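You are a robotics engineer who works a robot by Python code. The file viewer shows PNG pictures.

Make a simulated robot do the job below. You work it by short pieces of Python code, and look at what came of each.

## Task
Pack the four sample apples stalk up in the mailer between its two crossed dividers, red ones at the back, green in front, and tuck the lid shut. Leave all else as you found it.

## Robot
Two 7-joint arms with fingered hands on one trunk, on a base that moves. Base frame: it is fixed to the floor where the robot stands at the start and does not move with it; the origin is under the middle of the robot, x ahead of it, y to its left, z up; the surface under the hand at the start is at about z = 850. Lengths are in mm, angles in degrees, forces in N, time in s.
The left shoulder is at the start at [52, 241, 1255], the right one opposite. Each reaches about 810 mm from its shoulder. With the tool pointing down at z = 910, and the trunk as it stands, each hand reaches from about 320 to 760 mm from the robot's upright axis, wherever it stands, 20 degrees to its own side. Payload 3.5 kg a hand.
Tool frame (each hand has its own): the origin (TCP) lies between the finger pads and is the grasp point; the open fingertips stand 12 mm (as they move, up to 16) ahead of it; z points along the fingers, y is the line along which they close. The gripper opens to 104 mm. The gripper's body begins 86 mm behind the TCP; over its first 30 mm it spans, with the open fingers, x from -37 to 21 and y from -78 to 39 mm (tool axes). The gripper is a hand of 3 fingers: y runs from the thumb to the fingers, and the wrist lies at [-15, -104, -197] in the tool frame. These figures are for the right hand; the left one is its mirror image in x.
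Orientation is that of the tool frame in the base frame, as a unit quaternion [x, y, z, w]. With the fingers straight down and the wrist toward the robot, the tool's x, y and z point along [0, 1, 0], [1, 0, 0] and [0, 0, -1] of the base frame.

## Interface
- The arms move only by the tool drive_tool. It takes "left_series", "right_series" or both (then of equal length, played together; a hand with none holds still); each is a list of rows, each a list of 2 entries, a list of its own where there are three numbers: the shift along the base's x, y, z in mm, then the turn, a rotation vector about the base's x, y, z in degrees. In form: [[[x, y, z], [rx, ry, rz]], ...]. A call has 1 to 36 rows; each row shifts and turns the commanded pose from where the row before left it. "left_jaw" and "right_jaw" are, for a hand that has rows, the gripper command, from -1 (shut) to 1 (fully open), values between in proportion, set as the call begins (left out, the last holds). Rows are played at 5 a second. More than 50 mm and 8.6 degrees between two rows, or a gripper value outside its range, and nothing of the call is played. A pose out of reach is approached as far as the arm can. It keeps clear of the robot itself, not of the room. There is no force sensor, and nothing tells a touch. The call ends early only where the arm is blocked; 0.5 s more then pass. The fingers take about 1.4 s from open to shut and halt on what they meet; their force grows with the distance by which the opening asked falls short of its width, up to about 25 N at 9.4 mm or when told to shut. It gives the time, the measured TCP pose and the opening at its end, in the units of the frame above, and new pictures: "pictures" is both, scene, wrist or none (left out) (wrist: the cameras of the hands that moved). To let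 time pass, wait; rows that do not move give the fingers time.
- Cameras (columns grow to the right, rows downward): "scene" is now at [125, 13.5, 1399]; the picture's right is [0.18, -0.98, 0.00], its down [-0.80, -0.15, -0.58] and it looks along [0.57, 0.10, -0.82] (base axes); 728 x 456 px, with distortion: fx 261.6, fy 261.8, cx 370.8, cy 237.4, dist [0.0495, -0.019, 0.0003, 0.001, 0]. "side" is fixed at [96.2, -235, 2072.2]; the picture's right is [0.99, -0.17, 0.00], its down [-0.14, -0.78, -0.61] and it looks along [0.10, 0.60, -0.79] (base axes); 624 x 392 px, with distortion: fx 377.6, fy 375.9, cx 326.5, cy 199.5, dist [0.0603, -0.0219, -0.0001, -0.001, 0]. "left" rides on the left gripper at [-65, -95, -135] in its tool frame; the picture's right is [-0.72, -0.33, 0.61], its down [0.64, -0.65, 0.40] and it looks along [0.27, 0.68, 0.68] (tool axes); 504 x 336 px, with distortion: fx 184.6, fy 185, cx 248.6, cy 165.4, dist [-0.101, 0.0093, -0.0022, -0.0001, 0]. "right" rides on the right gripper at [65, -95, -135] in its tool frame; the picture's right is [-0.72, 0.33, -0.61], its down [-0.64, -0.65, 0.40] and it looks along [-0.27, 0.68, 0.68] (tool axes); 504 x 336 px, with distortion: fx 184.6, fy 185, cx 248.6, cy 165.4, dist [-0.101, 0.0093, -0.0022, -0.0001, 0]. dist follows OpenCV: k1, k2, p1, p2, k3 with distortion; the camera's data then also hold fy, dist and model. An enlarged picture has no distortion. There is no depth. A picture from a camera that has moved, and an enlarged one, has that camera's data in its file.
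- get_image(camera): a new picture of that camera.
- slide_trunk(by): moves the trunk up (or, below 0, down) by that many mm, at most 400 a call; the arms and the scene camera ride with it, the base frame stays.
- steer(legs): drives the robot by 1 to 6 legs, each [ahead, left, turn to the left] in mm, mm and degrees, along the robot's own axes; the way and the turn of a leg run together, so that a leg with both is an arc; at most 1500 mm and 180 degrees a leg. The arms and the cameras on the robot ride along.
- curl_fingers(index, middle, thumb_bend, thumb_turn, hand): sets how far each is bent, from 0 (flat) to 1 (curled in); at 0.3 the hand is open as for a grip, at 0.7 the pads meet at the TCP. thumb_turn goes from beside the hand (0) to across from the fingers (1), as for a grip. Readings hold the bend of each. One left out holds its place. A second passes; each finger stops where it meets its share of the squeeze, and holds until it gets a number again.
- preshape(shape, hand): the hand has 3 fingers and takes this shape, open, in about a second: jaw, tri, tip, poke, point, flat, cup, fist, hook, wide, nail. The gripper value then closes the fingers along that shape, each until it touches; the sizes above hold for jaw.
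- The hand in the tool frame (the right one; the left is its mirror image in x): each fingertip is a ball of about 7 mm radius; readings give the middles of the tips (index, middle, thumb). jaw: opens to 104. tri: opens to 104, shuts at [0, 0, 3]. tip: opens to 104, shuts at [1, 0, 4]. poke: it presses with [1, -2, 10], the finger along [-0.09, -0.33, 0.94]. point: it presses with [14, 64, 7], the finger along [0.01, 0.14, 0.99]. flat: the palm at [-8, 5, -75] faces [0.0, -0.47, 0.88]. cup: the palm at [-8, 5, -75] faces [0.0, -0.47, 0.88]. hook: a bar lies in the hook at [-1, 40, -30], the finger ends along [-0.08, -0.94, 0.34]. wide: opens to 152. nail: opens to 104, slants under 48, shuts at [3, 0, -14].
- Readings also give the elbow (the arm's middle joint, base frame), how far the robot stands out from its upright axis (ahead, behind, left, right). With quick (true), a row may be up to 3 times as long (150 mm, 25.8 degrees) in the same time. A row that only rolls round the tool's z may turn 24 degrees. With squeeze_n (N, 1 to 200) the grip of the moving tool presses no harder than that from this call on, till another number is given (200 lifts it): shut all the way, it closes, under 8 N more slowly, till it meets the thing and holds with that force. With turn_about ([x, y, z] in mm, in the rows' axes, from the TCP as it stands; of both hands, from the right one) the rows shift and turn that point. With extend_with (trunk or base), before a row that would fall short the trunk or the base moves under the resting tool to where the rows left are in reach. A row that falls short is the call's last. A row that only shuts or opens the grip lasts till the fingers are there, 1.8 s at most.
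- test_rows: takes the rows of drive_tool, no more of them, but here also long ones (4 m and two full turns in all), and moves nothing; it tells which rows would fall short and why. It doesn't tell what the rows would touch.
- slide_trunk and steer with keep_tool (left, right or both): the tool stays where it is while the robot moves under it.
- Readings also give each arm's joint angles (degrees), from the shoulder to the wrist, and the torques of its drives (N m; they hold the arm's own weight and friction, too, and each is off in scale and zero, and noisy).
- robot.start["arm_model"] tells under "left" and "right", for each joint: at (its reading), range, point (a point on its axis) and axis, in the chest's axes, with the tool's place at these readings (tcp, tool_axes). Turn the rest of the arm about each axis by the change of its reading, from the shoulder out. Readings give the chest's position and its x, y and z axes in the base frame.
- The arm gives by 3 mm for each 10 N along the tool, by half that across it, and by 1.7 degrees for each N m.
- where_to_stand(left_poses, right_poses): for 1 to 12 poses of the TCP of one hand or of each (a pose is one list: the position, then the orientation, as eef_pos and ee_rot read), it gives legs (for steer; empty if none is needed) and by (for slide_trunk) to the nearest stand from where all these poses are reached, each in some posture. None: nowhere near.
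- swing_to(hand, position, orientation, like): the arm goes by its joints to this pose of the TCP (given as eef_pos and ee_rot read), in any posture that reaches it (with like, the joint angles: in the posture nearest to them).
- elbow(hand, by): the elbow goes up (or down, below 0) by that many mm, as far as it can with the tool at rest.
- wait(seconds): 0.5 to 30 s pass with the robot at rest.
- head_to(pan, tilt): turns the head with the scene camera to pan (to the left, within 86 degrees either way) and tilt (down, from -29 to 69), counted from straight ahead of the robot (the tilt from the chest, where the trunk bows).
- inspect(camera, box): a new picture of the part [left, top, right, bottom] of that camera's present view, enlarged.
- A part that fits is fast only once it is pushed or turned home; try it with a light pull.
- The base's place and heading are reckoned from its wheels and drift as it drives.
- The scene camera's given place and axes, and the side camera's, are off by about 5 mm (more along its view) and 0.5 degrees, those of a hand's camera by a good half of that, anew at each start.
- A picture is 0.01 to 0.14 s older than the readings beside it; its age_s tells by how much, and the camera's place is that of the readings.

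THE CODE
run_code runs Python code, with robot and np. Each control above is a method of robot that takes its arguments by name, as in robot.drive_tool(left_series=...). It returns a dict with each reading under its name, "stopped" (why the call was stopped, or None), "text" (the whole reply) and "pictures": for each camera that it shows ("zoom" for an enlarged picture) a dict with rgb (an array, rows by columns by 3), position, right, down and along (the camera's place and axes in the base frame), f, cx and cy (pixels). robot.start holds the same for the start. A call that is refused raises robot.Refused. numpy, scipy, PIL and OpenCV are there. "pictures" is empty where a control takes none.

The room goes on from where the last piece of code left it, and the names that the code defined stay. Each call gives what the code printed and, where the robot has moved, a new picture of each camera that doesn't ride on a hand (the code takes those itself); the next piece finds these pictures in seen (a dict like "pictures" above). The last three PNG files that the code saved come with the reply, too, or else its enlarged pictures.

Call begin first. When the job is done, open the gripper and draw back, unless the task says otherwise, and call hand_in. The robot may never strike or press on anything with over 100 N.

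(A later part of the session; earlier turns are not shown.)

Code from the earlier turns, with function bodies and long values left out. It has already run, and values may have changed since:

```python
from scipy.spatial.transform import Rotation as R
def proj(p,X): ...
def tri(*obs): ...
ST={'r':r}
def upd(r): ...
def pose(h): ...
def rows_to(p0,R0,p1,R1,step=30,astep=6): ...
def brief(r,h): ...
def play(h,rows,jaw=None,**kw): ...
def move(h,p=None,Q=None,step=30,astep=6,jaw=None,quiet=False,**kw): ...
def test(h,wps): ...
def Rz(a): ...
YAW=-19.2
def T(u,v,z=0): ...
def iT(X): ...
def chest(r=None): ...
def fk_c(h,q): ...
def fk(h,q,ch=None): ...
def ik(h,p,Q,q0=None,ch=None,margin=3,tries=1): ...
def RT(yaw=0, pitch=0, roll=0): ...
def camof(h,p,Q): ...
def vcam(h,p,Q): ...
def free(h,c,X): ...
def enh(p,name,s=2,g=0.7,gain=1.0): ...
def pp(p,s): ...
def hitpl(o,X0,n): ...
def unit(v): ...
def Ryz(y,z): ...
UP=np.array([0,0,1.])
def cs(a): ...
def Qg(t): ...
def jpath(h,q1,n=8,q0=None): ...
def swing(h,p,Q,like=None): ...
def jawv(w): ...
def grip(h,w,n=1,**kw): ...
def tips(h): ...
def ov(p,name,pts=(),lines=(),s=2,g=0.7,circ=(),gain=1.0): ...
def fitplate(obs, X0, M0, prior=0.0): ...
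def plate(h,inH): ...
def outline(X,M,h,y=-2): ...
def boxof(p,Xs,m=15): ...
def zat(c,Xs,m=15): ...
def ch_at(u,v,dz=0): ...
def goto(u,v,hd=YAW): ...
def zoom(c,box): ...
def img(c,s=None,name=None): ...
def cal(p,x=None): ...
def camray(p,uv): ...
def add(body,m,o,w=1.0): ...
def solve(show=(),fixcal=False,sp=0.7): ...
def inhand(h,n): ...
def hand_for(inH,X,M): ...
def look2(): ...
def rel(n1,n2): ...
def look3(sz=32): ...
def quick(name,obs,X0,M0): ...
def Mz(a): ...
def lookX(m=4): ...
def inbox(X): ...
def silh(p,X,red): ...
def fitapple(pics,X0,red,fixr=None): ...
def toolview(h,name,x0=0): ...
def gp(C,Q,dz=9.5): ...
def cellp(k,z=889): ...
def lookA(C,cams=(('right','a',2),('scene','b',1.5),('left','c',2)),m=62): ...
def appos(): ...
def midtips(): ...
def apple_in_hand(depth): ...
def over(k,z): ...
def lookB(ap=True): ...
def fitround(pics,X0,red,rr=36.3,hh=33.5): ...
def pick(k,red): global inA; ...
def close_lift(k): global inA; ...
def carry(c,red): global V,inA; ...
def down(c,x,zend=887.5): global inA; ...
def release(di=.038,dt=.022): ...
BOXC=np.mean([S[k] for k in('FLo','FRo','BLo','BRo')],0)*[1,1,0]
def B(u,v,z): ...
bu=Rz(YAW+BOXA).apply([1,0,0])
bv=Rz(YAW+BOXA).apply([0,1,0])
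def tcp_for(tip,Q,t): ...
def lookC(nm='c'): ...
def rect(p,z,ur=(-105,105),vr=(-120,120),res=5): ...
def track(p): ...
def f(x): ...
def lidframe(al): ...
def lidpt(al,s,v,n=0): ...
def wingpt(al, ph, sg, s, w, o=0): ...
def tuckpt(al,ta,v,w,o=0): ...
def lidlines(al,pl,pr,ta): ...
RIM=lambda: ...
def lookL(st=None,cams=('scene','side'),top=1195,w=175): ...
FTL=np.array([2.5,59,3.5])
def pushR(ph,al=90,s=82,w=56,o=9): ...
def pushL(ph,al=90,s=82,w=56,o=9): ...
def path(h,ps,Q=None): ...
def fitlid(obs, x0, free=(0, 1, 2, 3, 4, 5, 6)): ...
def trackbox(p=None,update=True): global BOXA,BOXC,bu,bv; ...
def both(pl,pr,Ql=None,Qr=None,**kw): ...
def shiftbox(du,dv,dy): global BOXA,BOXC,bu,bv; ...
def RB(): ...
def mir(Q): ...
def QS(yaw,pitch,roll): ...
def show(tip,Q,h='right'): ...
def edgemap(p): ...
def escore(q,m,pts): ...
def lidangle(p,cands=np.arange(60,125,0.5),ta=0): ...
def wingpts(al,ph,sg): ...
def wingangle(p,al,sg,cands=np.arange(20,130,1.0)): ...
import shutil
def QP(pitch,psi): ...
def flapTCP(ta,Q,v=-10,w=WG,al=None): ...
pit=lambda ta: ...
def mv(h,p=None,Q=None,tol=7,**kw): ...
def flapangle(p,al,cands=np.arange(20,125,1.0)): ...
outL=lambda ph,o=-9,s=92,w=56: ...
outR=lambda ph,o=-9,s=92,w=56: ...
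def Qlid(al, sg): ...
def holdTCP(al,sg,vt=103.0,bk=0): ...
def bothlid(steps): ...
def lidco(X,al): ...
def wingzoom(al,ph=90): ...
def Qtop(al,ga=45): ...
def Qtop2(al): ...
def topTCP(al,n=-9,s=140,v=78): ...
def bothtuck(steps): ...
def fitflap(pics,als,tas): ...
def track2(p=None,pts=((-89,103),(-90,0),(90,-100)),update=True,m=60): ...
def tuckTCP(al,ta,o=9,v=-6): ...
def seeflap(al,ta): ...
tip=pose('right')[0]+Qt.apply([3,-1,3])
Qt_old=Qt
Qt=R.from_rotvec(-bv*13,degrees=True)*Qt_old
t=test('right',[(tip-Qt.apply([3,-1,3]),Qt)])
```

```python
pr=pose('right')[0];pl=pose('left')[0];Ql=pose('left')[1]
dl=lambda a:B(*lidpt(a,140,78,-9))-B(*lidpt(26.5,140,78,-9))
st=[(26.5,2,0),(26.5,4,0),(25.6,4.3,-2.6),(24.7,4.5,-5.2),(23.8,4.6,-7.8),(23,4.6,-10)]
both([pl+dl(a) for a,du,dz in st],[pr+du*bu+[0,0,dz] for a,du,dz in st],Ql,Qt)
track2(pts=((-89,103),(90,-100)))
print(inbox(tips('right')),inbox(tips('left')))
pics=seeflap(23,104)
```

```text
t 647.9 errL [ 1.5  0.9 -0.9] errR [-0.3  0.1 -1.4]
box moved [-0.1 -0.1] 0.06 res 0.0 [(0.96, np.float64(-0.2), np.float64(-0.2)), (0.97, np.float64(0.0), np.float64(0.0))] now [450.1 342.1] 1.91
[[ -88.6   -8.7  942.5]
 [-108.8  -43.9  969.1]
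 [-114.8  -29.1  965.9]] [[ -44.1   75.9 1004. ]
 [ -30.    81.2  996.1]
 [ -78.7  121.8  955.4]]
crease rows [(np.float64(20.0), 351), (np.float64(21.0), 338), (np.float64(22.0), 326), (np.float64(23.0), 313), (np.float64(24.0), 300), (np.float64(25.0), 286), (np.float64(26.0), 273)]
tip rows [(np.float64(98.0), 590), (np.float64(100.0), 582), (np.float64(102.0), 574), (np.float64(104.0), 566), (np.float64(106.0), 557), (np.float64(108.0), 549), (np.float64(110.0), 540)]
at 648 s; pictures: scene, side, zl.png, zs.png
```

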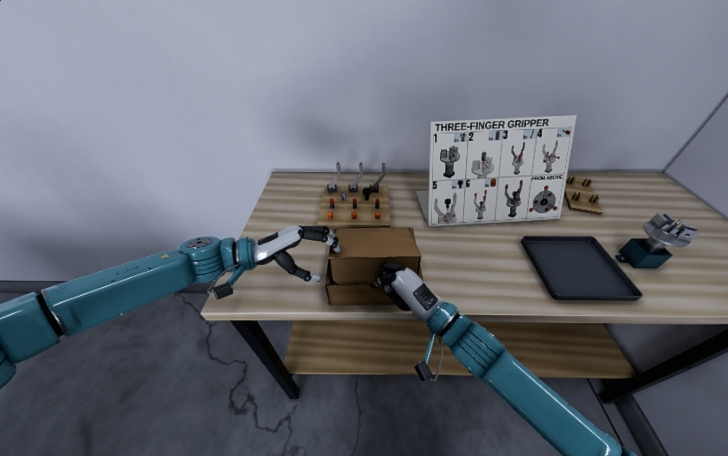

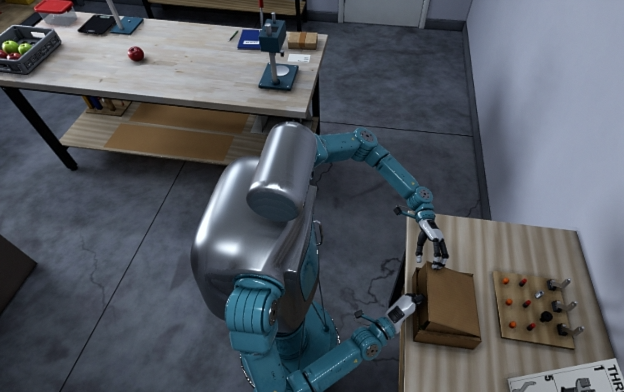

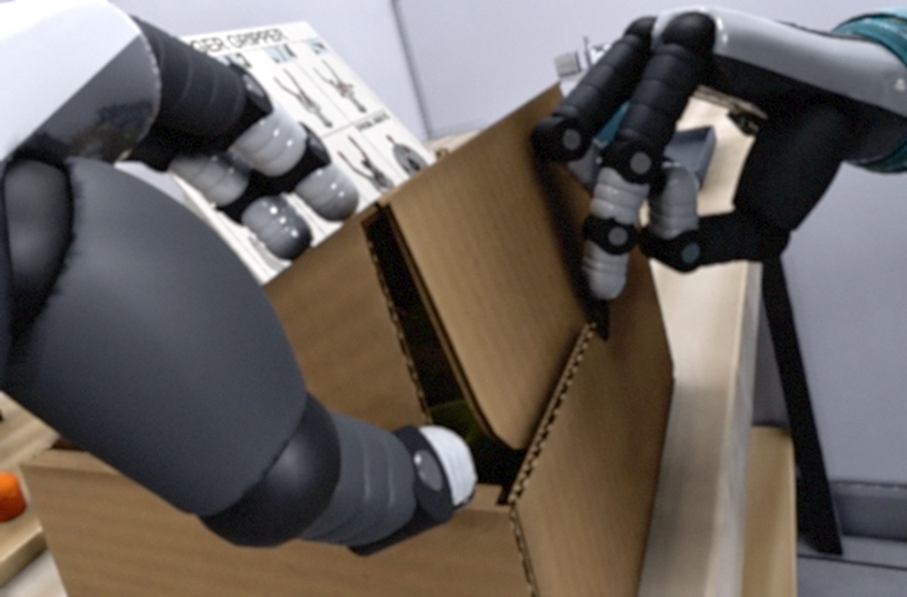

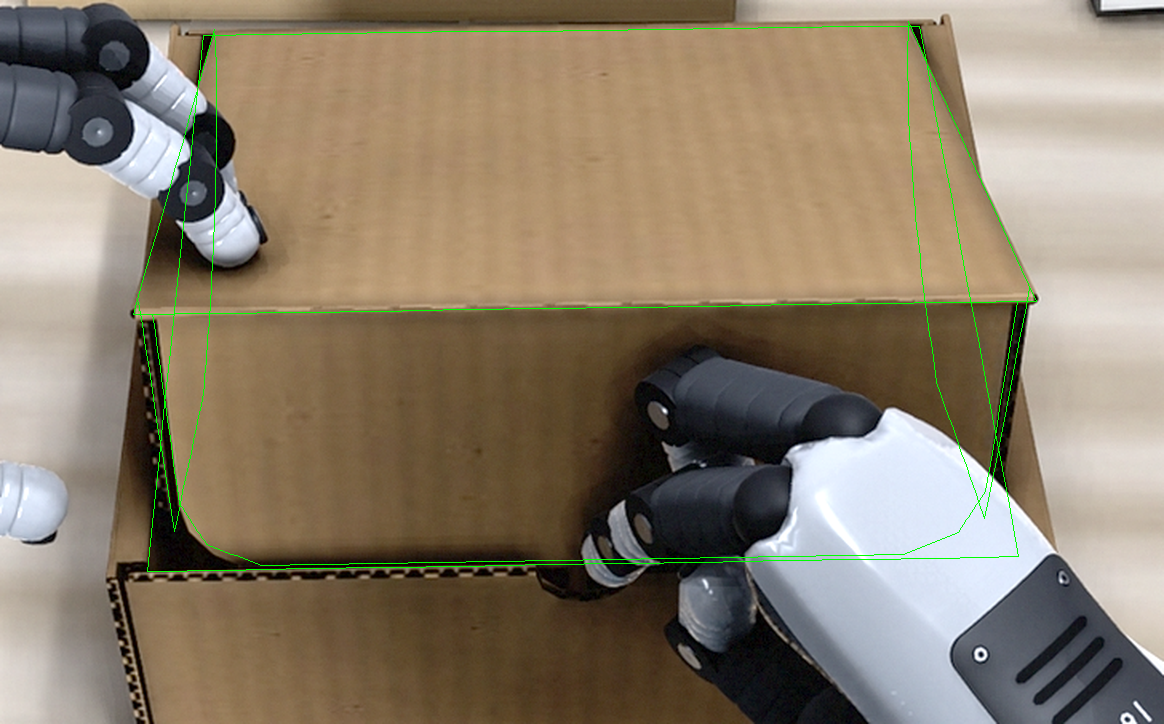

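```python
pr=pose('right')[0];pl=pose('left')[0];Ql=pose('left')[1]
dl=lambda a:B(*lidpt(a,140,78,-9))-B(*lidpt(23,140,78,-9))
st=[(22.6,-2,0),(22.2,-4,0.3),(21.8,-7,1),(21.3,-11,3),(20.6,-18,8),(19.8,-26,15),(19,-35,25)]
both([pl+dl(a) for a,du,dz in st],[pr+du*bu+[0,0,dz] for a,du,dz in st],Ql,Qt)
mv('right',pose('right')[0]-90*bv+[0,0,30],Qt)
track2()
print(inbox(tips('left')),ST['r']['left_bend'])
pics=seeflap(19,100)
```

```text
t 649.8 errL [ 0.  -0.7  1.2] errR [ 2.3 -1.2  1.3]
right t 651.2 pos [397.2, 115.6, 1003.9] rot [0.475, 0.729, 0.419, 0.259] w 0.0 stop None
no track [(0.68, np.float64(-6.0), np.float64(0.6)), (0.36, np.float64(-6.0), np.float64(0.0)), (0.96, np.float64(0.0), np.float64(0.2))]
[[-47.9  75.1 995.1]
 [-33.7  80.4 987.5]
 [-82.4 121.1 946.5]] [0.47, 0.47, 0.48, 1.0]
crease rows [(np.float64(16.0), 399), (np.float64(17.0), 388), (np.float64(18.0), 376), (np.float64(19.0), 364), (np.float64(20.0), 351), (np.float64(21.0), 339), (np.float64(22.0), 326)]
tip rows [(np.float64(94.0), 635), (np.float64(96.0), 627), (np.float64(98.0), 619), (np.float64(100.0), 610), (np.float64(102.0), 602), (np.float64(104.0), 593), (np.float64(106.0), 584)]
at 651 s; pictures: scene, side, zl.png, zs.png
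```

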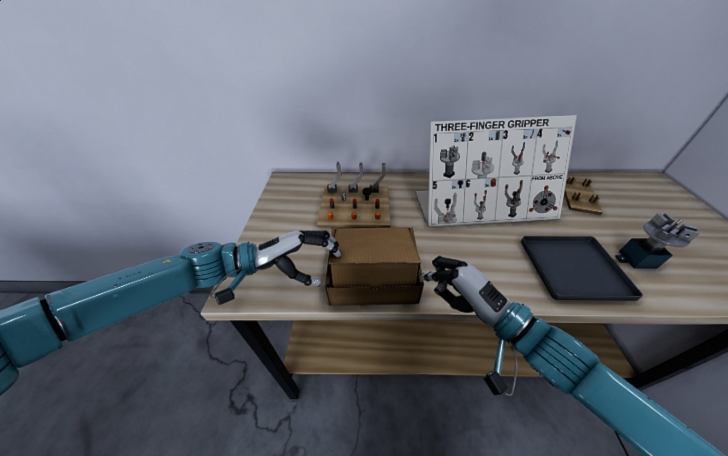

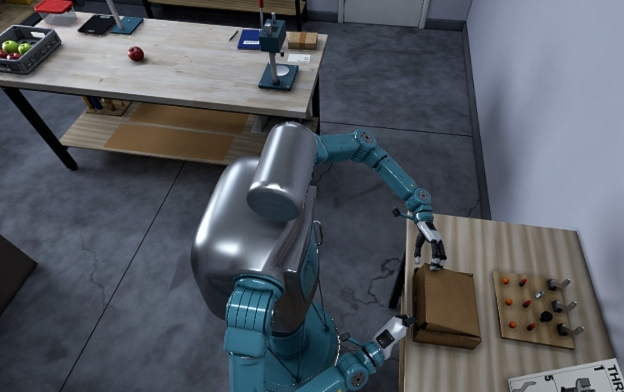

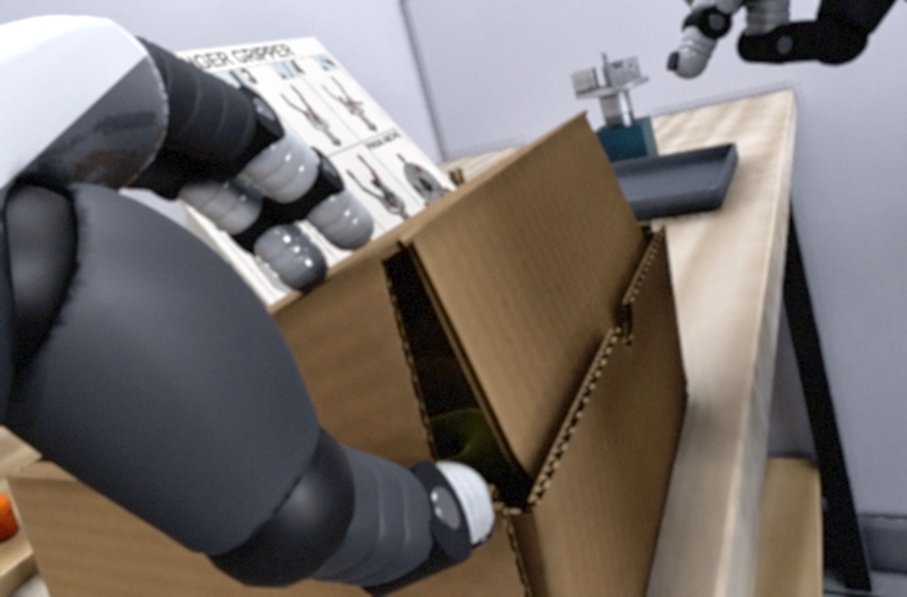

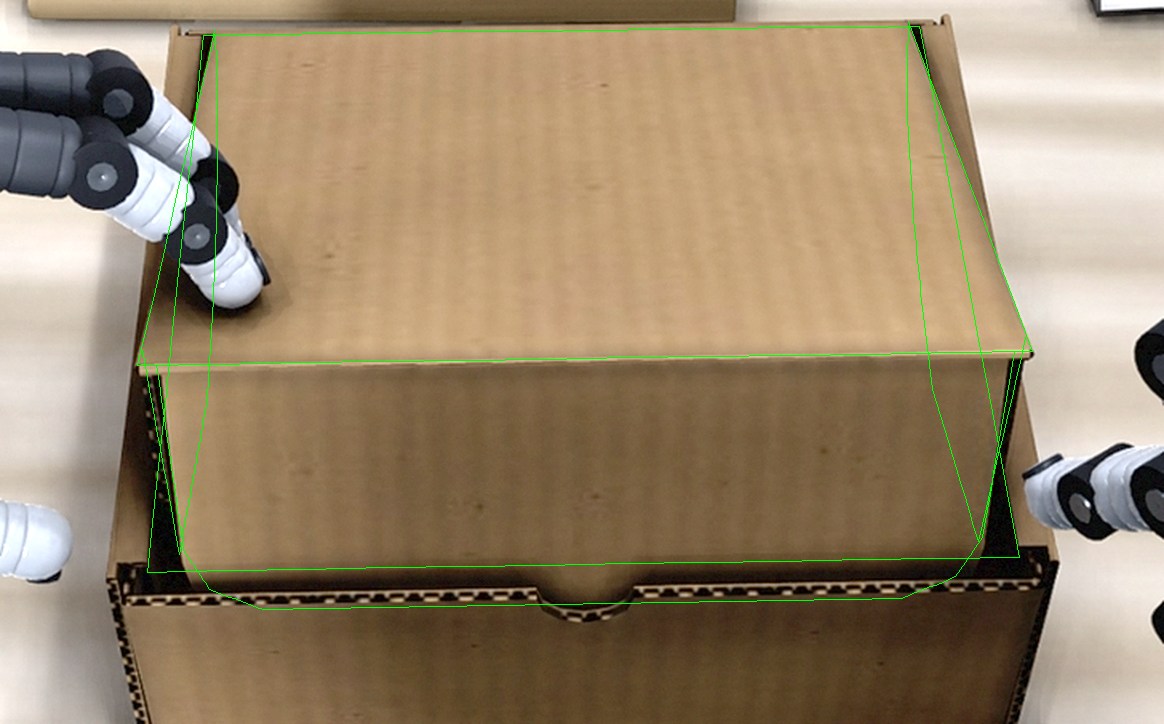

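```python
pl=pose('left')[0];Ql=pose('left')[1]
dl=lambda a:B(*lidpt(a,140,78,-9))-B(*lidpt(19,140,78,-9))
als=np.arange(18,8.9,-1)
play('left',path('left',[pl+dl(a) for a in als],[Qtop2(19+(a-19)*0.7) for a in als]))
print(inbox(tips('left')),ST['r']['left_bend'],lidco(tips('left'),9))
pics=seeflap(9,94)
```

```text
[[-60.3  74.1 973.7]
 [-44.8  80.1 970.2]
 [-83.5 123.4 921.7]] [0.47, 0.47, 0.48, 1.0] [[154.0, 74.1, -11.7], [138.2, 80.1, -10.7], [168.8, 123.4, 43.2]]
crease rows [(np.float64(6.0), 505), (np.float64(7.0), 495), (np.float64(8.0), 486), (np.float64(9.0), 476), (np.float64(10.0), 465), (np.float64(11.0), 455), (np.float64(12.0), 444)]
tip rows [(np.float64(88.0), 715), (np.float64(90.0), 707), (np.float64(92.0), 698), (np.float64(94.0), 689), (np.float64(96.0), 680), (np.float64(98.0), 671), (np.float64(100.0), 662)]
at 654 s; pictures: scene, side, zl.png, zs.png
```

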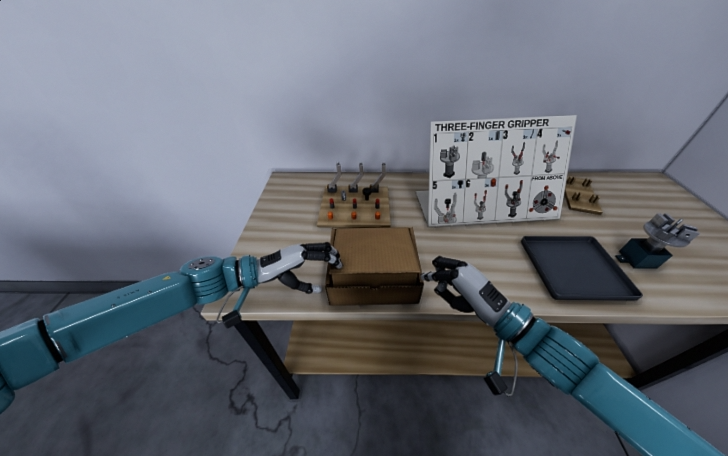

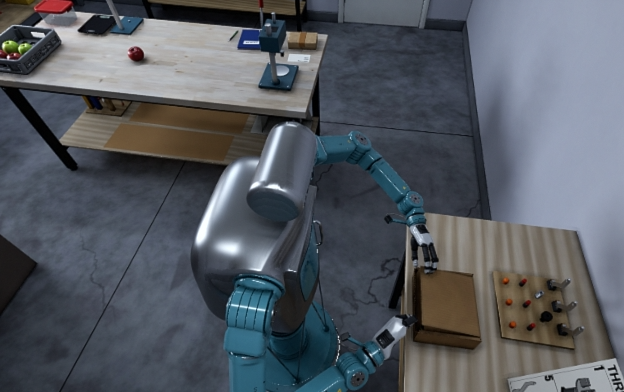

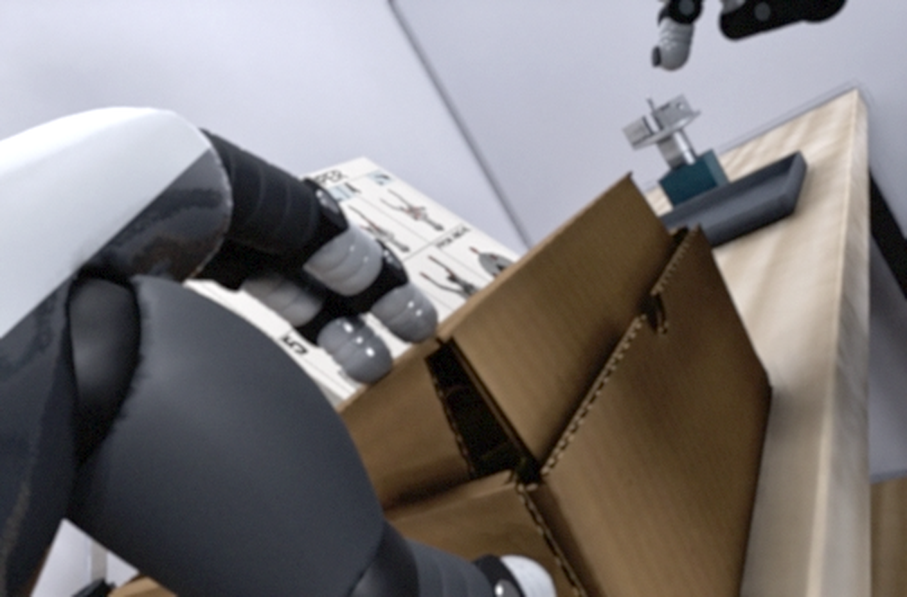

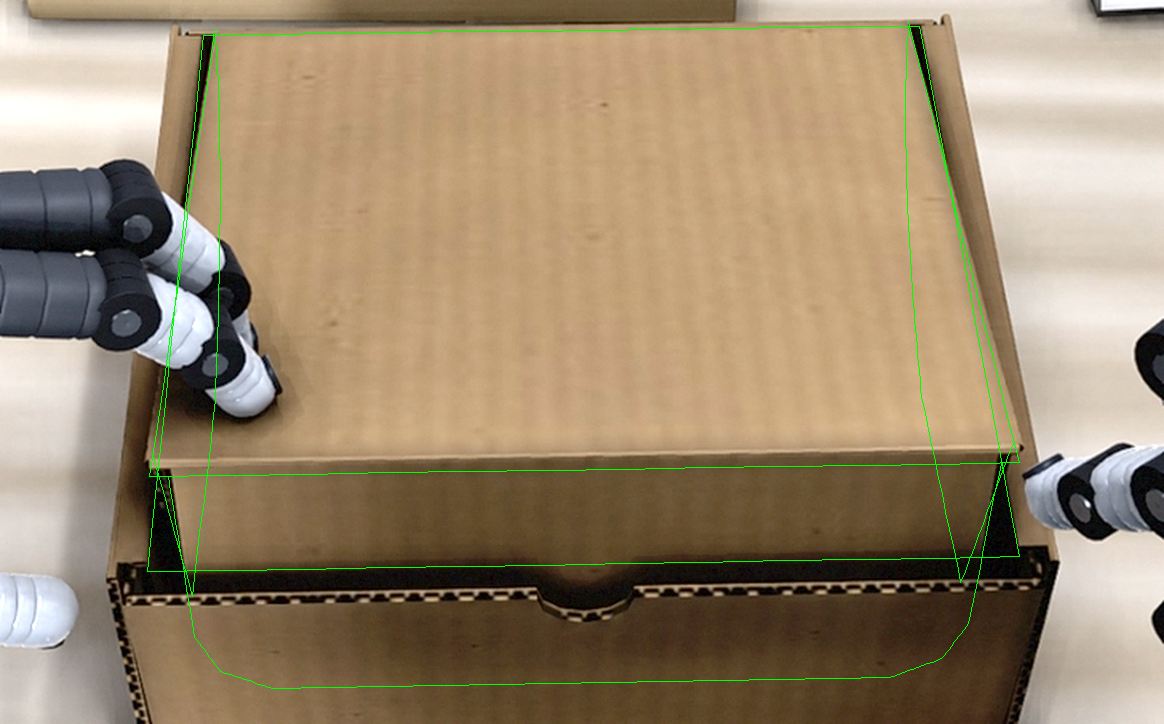

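```python
als=np.arange(9.3,1.9,-0.9)
pl=pose('left')[0]
dl=lambda a:B(*lidpt(a,140,78,-9))-B(*lidpt(10.3,140,78,-9))
play('left',path('left',[pl+dl(a) for a in als],[Qtop2(12+(a-10.3)*0.7) for a in als]))
print(inbox(tips('left')),ST['r']['left_bend'],lidco(tips('left'),2),ST['r']['left_joint torques'])
pics=seeflap(2,90)
```

```text
[[-65.8  72.6 951.9]
 [-50.9  77.3 950.6]
 [-85.  122.7 900.7]] [0.47, 0.47, 0.48, 1.0] [[156.2, 72.6, -8.4], [141.3, 77.3, -7.7], [173.6, 122.7, 43.4]] [8.2, 2.78, 4.08, 2.48, 0.42, 0.44, 0.01]
crease rows [(np.float64(-1.0), 564), (np.float64(0.0), 557), (np.float64(1.0), 549), (np.float64(2.0), 540), (np.float64(3.0), 532), (np.float64(4.0), 523), (np.float64(5.0), 514)]
tip rows [(np.float64(84.0), 757), (np.float64(86.0), 748), (np.float64(88.0), 739), (np.float64(90.0), 730), (np.float64(92.0), 721), (np.float64(94.0), 712), (np.float64(96.0), 702)]
at 656 s; pictures: scene, side, zl.png, zs.png
```

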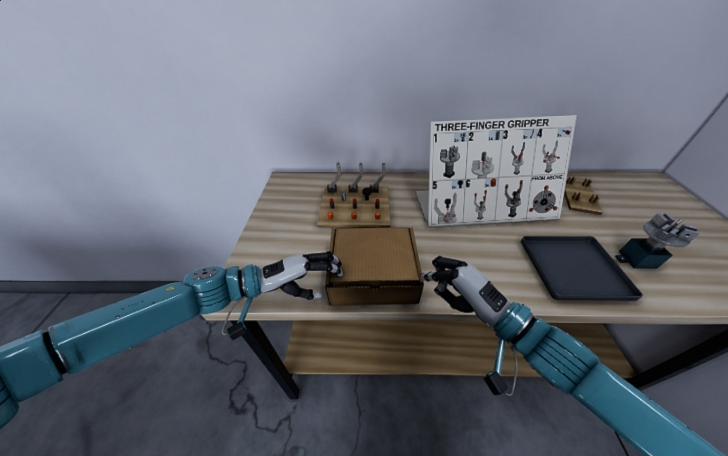

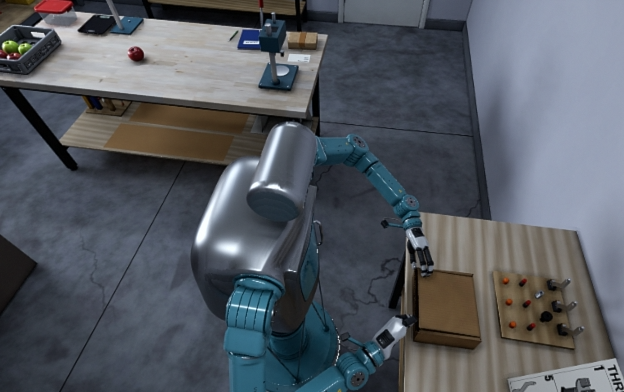

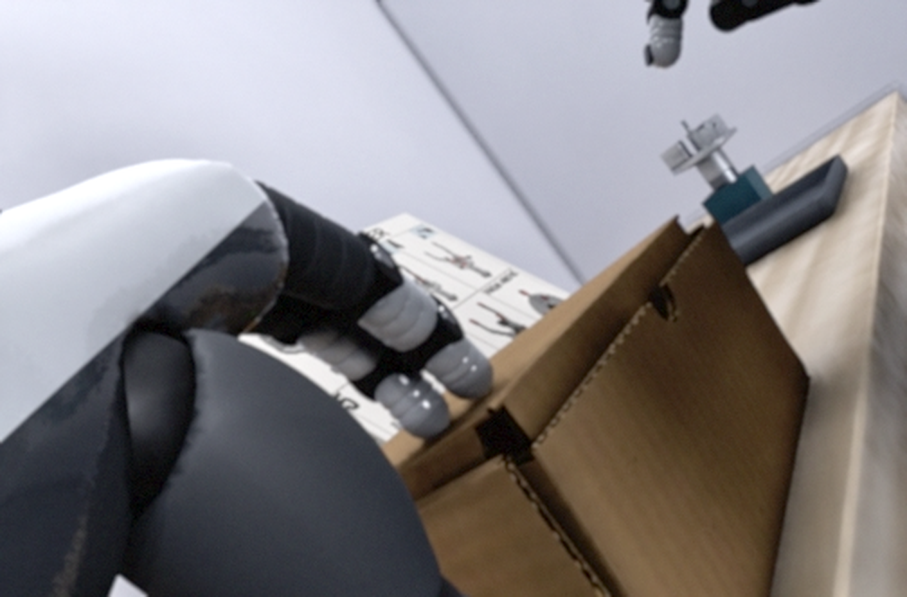

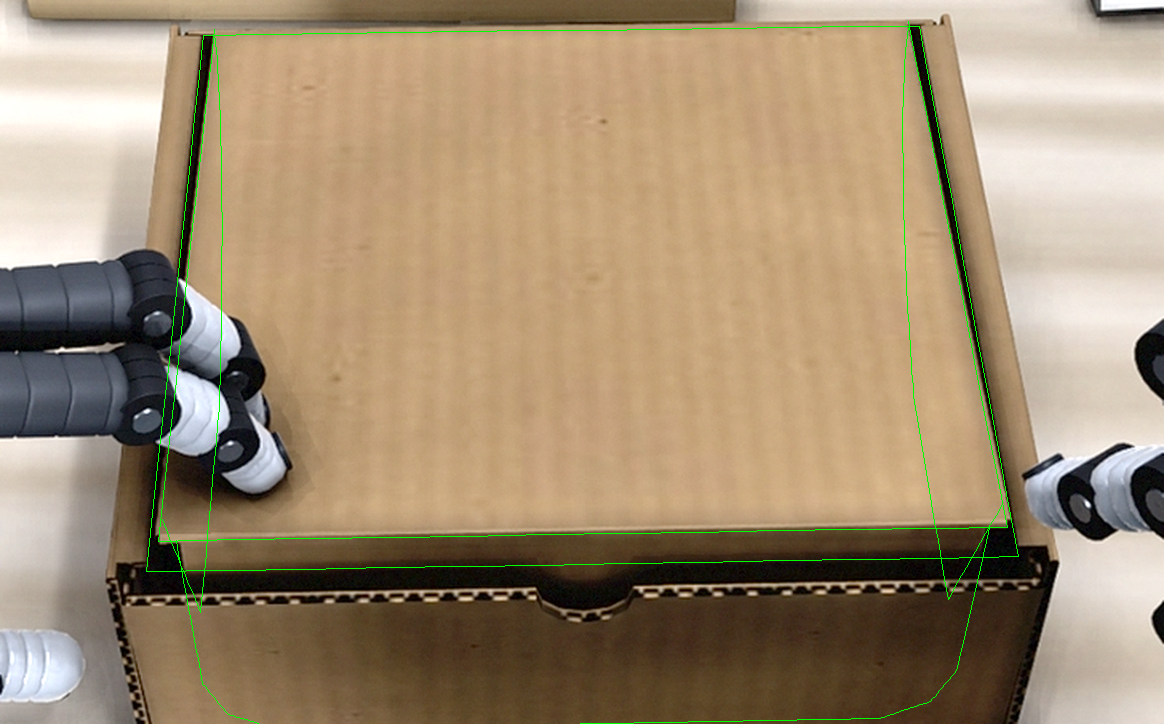

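```python
pl=pose('left')[0];Ql=pose('left')[1]
play('left',path('left',[pl+[0,0,-k] for k in(1.5,3,4.5,6,7.5)],Ql))
print(inbox(tips('left')),ST['r']['left_bend'],ST['r']['left_joint torques'])
pics=seeflap(0,90);shutil.copy('zs.png','held.png')
upd(robot.wait(seconds=8))
pl=pose('left')[0]
play('left',path('left',[pl+[0,0,k] for k in(3,6,10,15,22,30,40)],Ql))
upd(robot.wait(seconds=2))
pics=seeflap(0,90)
```

```text
[[-66.2  74.1 943.9]
 [-52.4  79.3 943.1]
 [-85.3 124.3 892.7]] [0.47, 0.47, 0.48, 1.0] [8.2, 2.99, 4.43, 2.27, 0.44, 0.28, 0.03]
crease rows [(np.float64(-3.0), 579), (np.float64(-2.0), 572), (np.float64(-1.0), 565), (np.float64(0.0), 557), (np.float64(1.0), 549), (np.float64(2.0), 541), (np.float64(3.0), 532)]
tip rows [(np.float64(84.0), 762), (np.float64(86.0), 753), (np.float64(88.0), 744), (np.float64(90.0), 735), (np.float64(92.0), 725), (np.float64(94.0), 716), (np.float64(96.0), 706)]
crease rows [(np.float64(-3.0), 579), (np.float64(-2.0), 572), (np.float64(-1.0), 565), (np.float64(0.0), 557), (np.float64(1.0), 549), (np.float64(2.0), 541), (np.float64(3.0), 532)]
tip rows [(np.float64(84.0), 762), (np.float64(86.0), 753), (np.float64(88.0), 744), (np.float64(90.0), 735), (np.float64(92.0), 725), (np.float64(94.0), 716), (np.float64(96.0), 706)]
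at 669 s; pictures: scene, side, held.png, zl.png, zs.png
```

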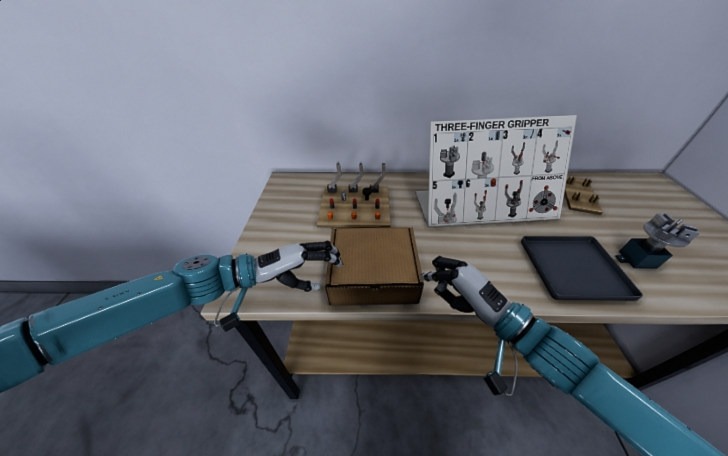

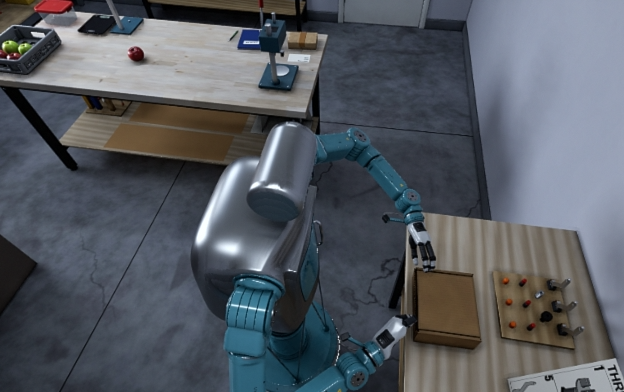

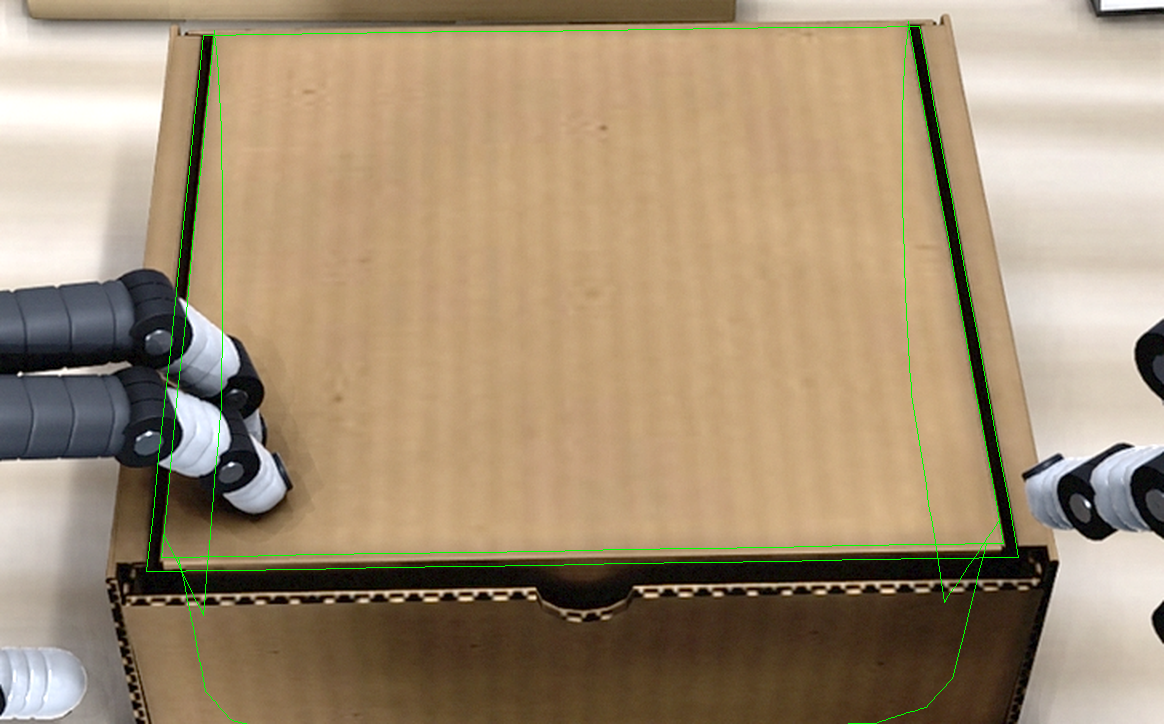

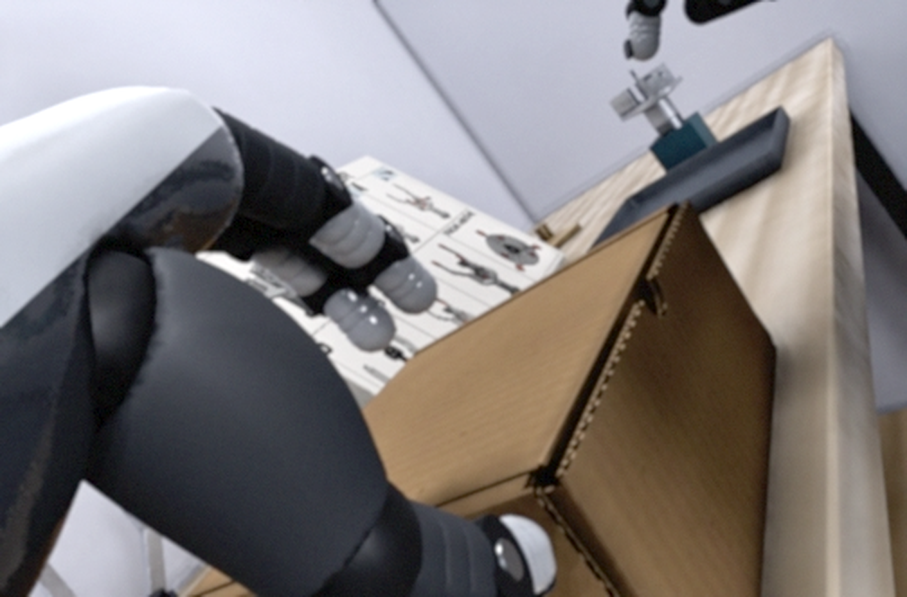

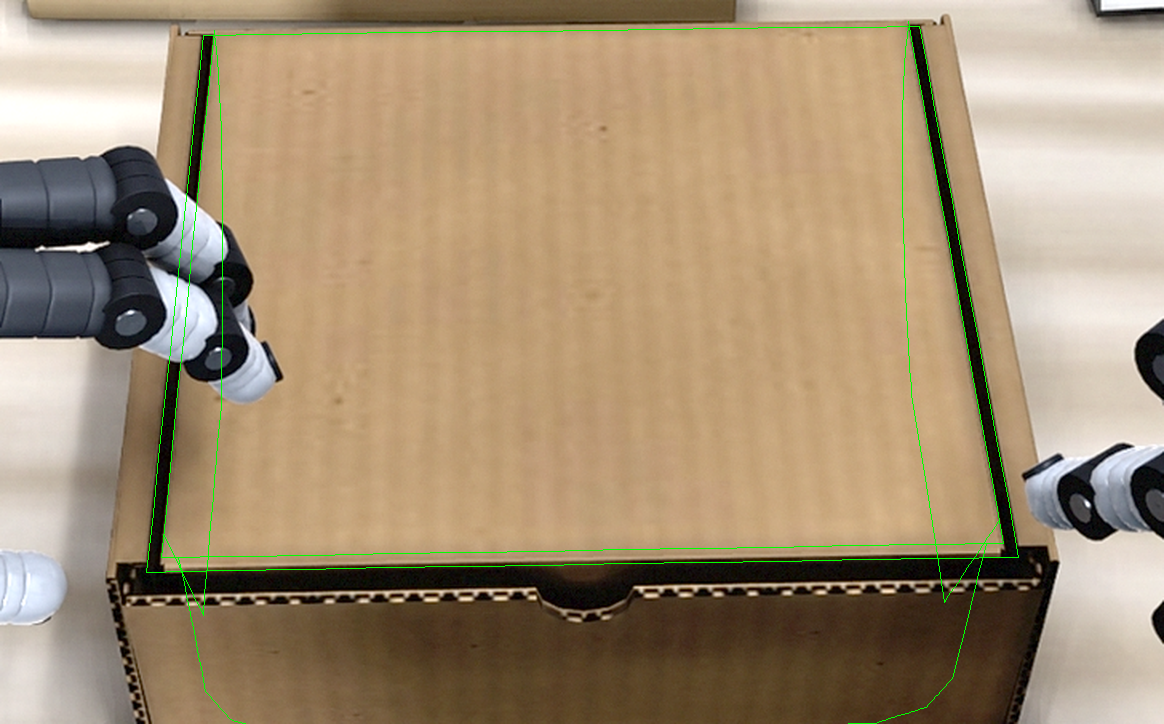

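```python
mv('left',pose('left')[0]+70*bv+[0,0,40],None)
REF2=rect(zat('scene',[B(a,b,937) for a in(-115,115) for b in(-130,130)],1),937.5,ur=(-125,125),vr=(-140,140))
Qf=QS(45,52,10)
pf=lambda u,z=918:B(u,0,z)-Qf.apply([3,-1,3])
t=test('right',[(pf(-125,975),Qf),(pf(-120),Qf),(pf(-75),Qf)])
if 'every row' in t['text']:
    mv('right',pf(-125,975),Qf);mv('right',pf(-118),Qf,step=15)
    mv('right',pf(-96),Qf,step=2.5)
    print(inbox(tips('right')),ST['r']['right_joint angles'],iT(ST['r']['right_elbow']))
    track2(pts=((-85,104),(90,-100),(90,100)))
    pics=seeflap(0,90)
```

```text
left t 670.1 pos [517.9, 361.4, 1001.9] rot [0.923, 0.044, -0.038, 0.381] w 59.1 stop None
every row is in reach
right fingertips at the last pose, as now bent (base frame): [[467.0, 198.0, 919.0], [437.0, 165.0, 945.0], [435.0, 181.0, 944.0]]
right t 671.4 pos [418.2, 209.1, 975.7] rot [0.506, 0.744, 0.405, 0.163] w 0.0 stop None
right t 672.5 pos [426.5, 206.4, 922.5] rot [0.509, 0.742, 0.405, 0.164] w 0.0 stop None
right t 674.8 pos [445.4, 202.4, 920.6] rot [0.509, 0.74, 0.408, 0.162] w 0.0 stop None
[[ -98.1    1.2  918.8]
 [-115.9  -38.2  944.4]
 [-123.   -23.6  943. ]] [14.0, 29.4, -44.8, 104.6, 2.6, -1.1, 34.4] [ 11.8 -25.2 986.4]
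box moved [ 1.2 -0. ] 0.17 res 0.1 [(1.0, np.float64(1.0), np.float64(-0.2)), (1.0, np.float64(1.6), np.float64(0.2)), (0.93, np.float64(0.8), np.float64(0.2))] now [451.3 342.2] 2.08
crease rows [(np.float64(-3.0), 575), (np.float64(-2.0), 568), (np.float64(-1.0), 560), (np.float64(0.0), 552), (np.float64(1.0), 544), (np.float64(2.0), 536), (np.float64(3.0), 528)]
tip rows [(np.float64(84.0), 758), (np.float64(86.0), 749), (np.float64(88.0), 740), (np.float64(90.0), 730), (np.float64(92.0), 721), (np.float64(94.0), 712), (np.float64(96.0), 702)]
at 675 s; pictures: scene, side, zl.png, zs.png
```

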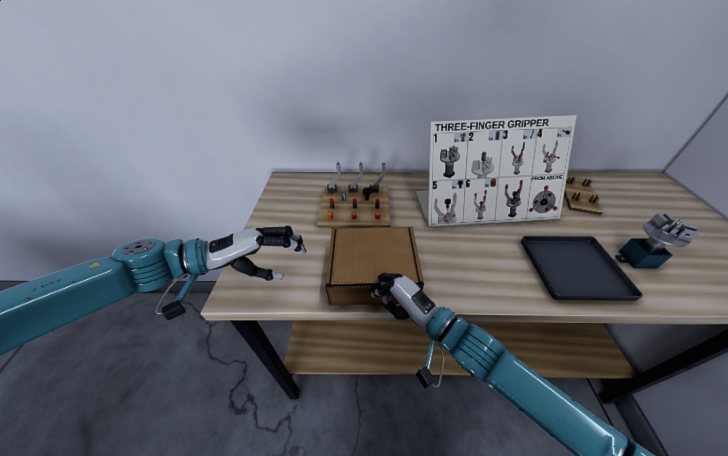

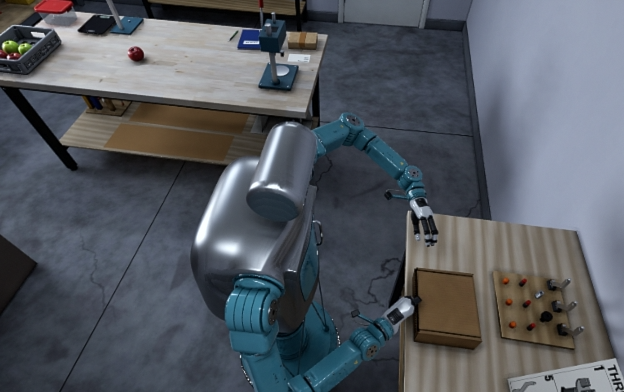

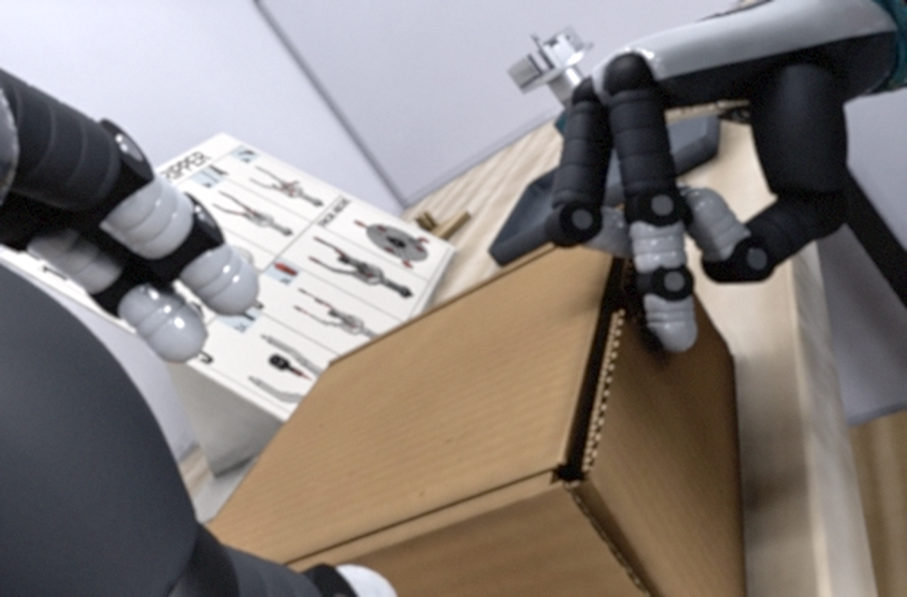

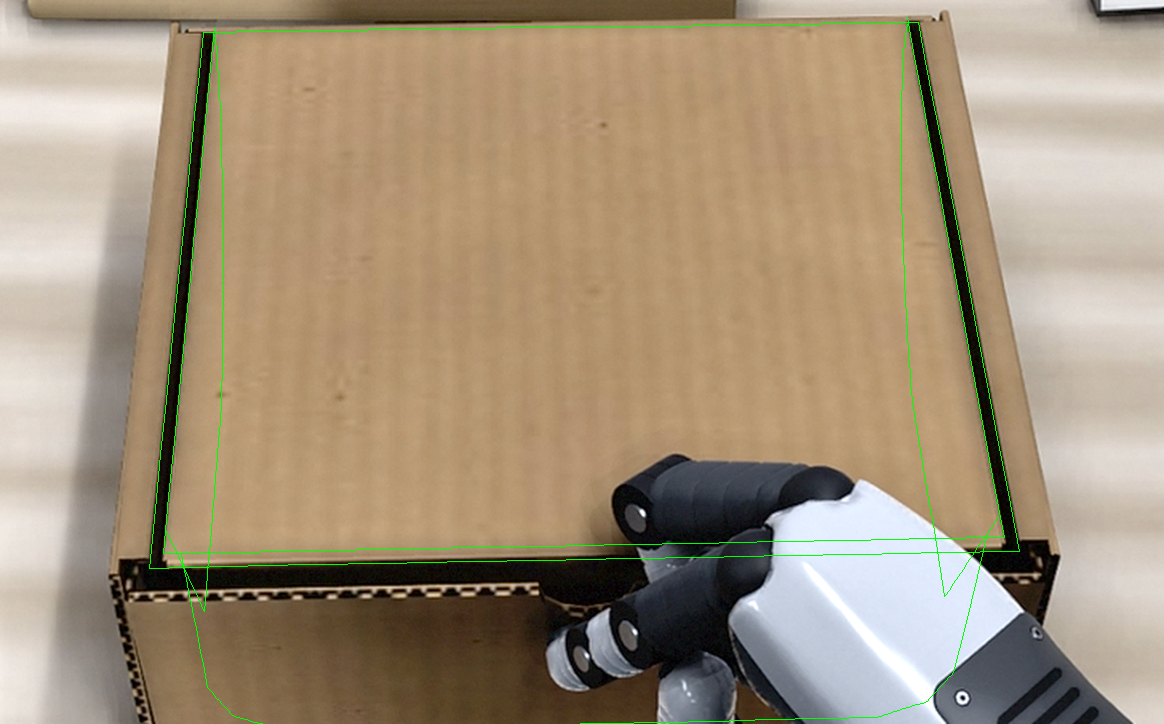

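```python
p=pose('right')[0]
mv('right',p+10*bu,Qf,step=2.5)
shiftbox(10,0,0);track2(pts=((-85,104),(90,-100),(90,100)))
need=472.5-iT(BOXC)[0]
mv('right',pose('right')[0]+need*bu,Qf,step=2.5)
shiftbox(need,0,0)
mv('right',pose('right')[0]-18*bu,Qf,step=5)
track2(pts=((-85,104),(90,-100),(90,100)))
c,s=cs(42);Qb=Ryz(c*bu-s*UP,-bv-0.3*(c*UP+s*bu))
grip('left',104)
pb=lambda du=0,dz=0,v=50:B(99+du,v,921+dz)-Qb.apply(FTL)
for nm,x in(('index',[-6,59,3]),('middle',[11,59,4]),('thumb',[0,-60,2]),('knuckle',[0,62,-45]),('palm',[8,5,-75]),('wrist',[15,-104,-197])): print(nm,inbox(pb()+Qb.apply(x)))
test('left',[(pb(14,70,130),Qb),(pb(14,50),Qb),(pb(14),Qb),(pb(),Qb)])
```

```text
right t 676.1 pos [453.0, 197.8, 919.6] rot [0.509, 0.742, 0.404, 0.164] w 0.0 stop None
box moved [3.  0.1] -0.33 res 0.0 [(0.99, np.float64(3.6), np.float64(0.6)), (0.99, np.float64(2.4), np.float64(-0.4)), (0.63, np.float64(9.0), np.float64(8.6))] now [464.3 342.7] 1.75
right t 677.7 pos [461.9, 194.9, 919.1] rot [0.508, 0.743, 0.405, 0.162] w 0.0 stop None
right t 679.0 pos [445.0, 198.4, 920.9] rot [0.507, 0.743, 0.406, 0.162] w 0.0 stop None
box moved [-1.5 -0.4] -0.27 res 0.0 [(0.99, np.float64(-1.0), np.float64(0.0)), (0.99, np.float64(-2.0), np.float64(-0.8)), (0.63, np.float64(-0.4), np.float64(-0.8))] now [471.  342.6] 1.48
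grip left 103.1 [[-5.5, 55.8, 4.0], [10.4, 59.2, 4.1], [0.1, -58.9, 2.2]] [0.31, 0.3, 0.3, 0.98]
index [104.5  48.  927.2]
middle [ 93.5  52.  914.8]
thumb [  12.5   50.7 1002.7]
knuckle [112.2  95.7 931.1]
palm [ 70.4 126.8 970. ]
wrist [   8.4  245.6 1064. ]
left hand would fall short: row 1, 2, 3, 4 (row 1: joint 3, 7 at its end (1 is at the shoulder); short by 23.0 mm and 14.0 degrees; another posture of the arm reaches the last pose; with extend_with the robot looks for a place from which the rows are in reach)
left fingertips at the last pose, as now bent (base frame): [[668.0, 183.0, 929.0], [661.0, 190.0, 915.0], [584.0, 213.0, 1002.0]]
at 680 s; pictures: scene, side, 1127_zoom.png, 1131_zoom.png
```

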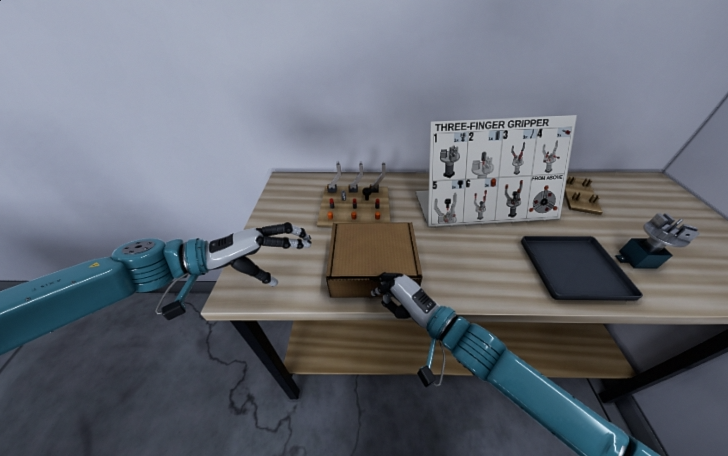

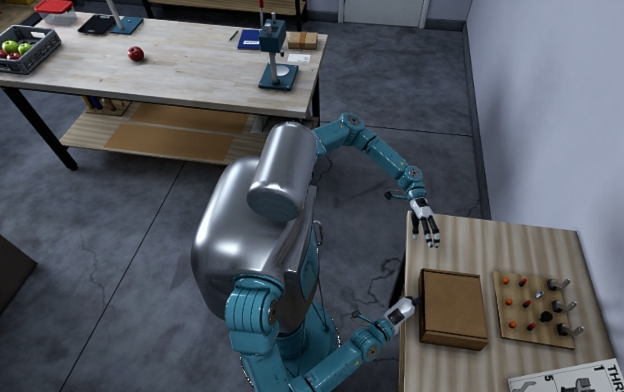

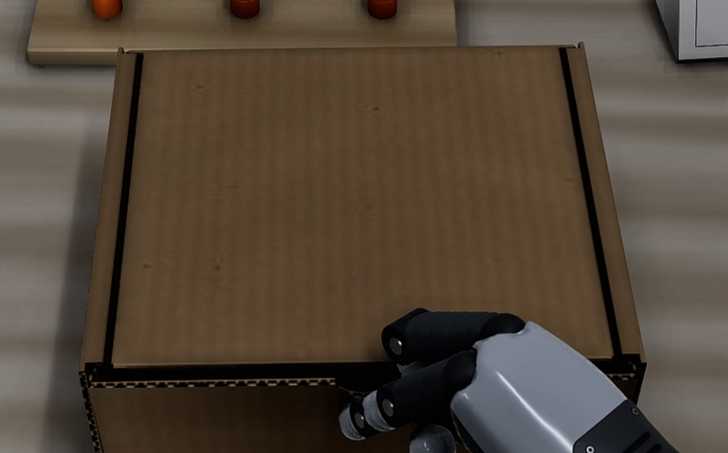

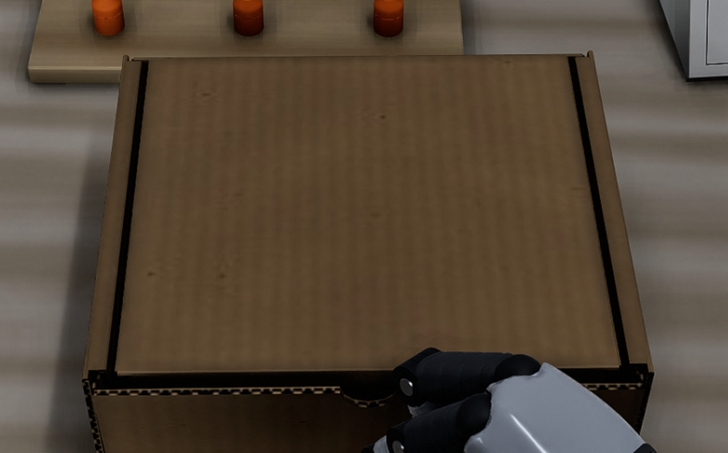

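```python
grip('left',55)
Qh=Qtop(5)
F55=np.array([2.5,34.3,4]);ph_=lambda dz:B(-45,104.5,937.5+7+dz)-Qh.apply(F55)
pf=lambda u,v=55,z=924:B(u,v,z)-Qf.apply([3,-1,3])
t1=test('left',[(ph_(40),Qh),(ph_(-3),Qh)]);t2=test('right',[(pf(-118),Qf),(pf(-92),Qf)])
print('thumb',inbox(ph_(0)+Qh.apply([0,-35,3])),'cam',inbox(ph_(0)+Qh.apply([-65,-95,-135])))
if 'every row' in t1['text'] and 'every row' in t2['text']:
    mv('left',ph_(40),Qh);mv('left',ph_(6),Qh,step=8)
    mv('right',pf(-116),Qf,step=15)
    print(inbox(tips('left')),inbox(tips('right')))
    pics=seeflap(0,90)
```

```text
grip left 54.2 [[-6.5, 34.4, 4.0], [10.5, 34.7, 3.8], [0.1, -35.0, 2.8]] [0.49, 0.48, 0.5, 1.0]
every row is in reach
left fingertips at the last pose, as now bent (base frame): [[537.0, 285.0, 942.0], [553.0, 279.0, 941.0], [553.0, 331.0, 894.0]]
every row is in reach
right fingertips at the last pose, as now bent (base frame): [[488.0, 250.0, 923.0], [457.0, 217.0, 949.0], [456.0, 234.0, 948.0]]
thumb [-51.7 154.2 896.6] cam [-111.6  294.2  957.2]
left t 682.9 pos [549.9, 307.6, 964.9] rot [0.914, -0.124, -0.1, 0.372] w 54.5 stop None
left t 684.1 pos [550.0, 310.7, 927.7] rot [0.915, -0.123, -0.101, 0.372] w 54.5 stop None
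right t 685.3 pos [462.4, 251.9, 924.8] rot [0.51, 0.741, 0.406, 0.163] w 0.0 stop None
[[-53.9 106.1 950.6]
 [-37.9 106.3 949. ]
 [-52.8 156.2 901.6]] [[-116.3   53.3  922.8]
 [-135.4   13.6  948.7]
 [-141.7   28.5  949.3]]
crease rows [(np.float64(-3.0), 576), (np.float64(-2.0), 569), (np.float64(-1.0), 561), (np.float64(0.0), 553), (np.float64(1.0), 545), (np.float64(2.0), 536), (np.float64(3.0), 528)]
tip rows [(np.float64(84.0), 764), (np.float64(86.0), 756), (np.float64(88.0), 747), (np.float64(90.0), 738), (np.float64(92.0), 729), (np.float64(94.0), 719), (np.float64(96.0), 710)]
at 685 s; pictures: scene, side, zl.png, zs.png
```

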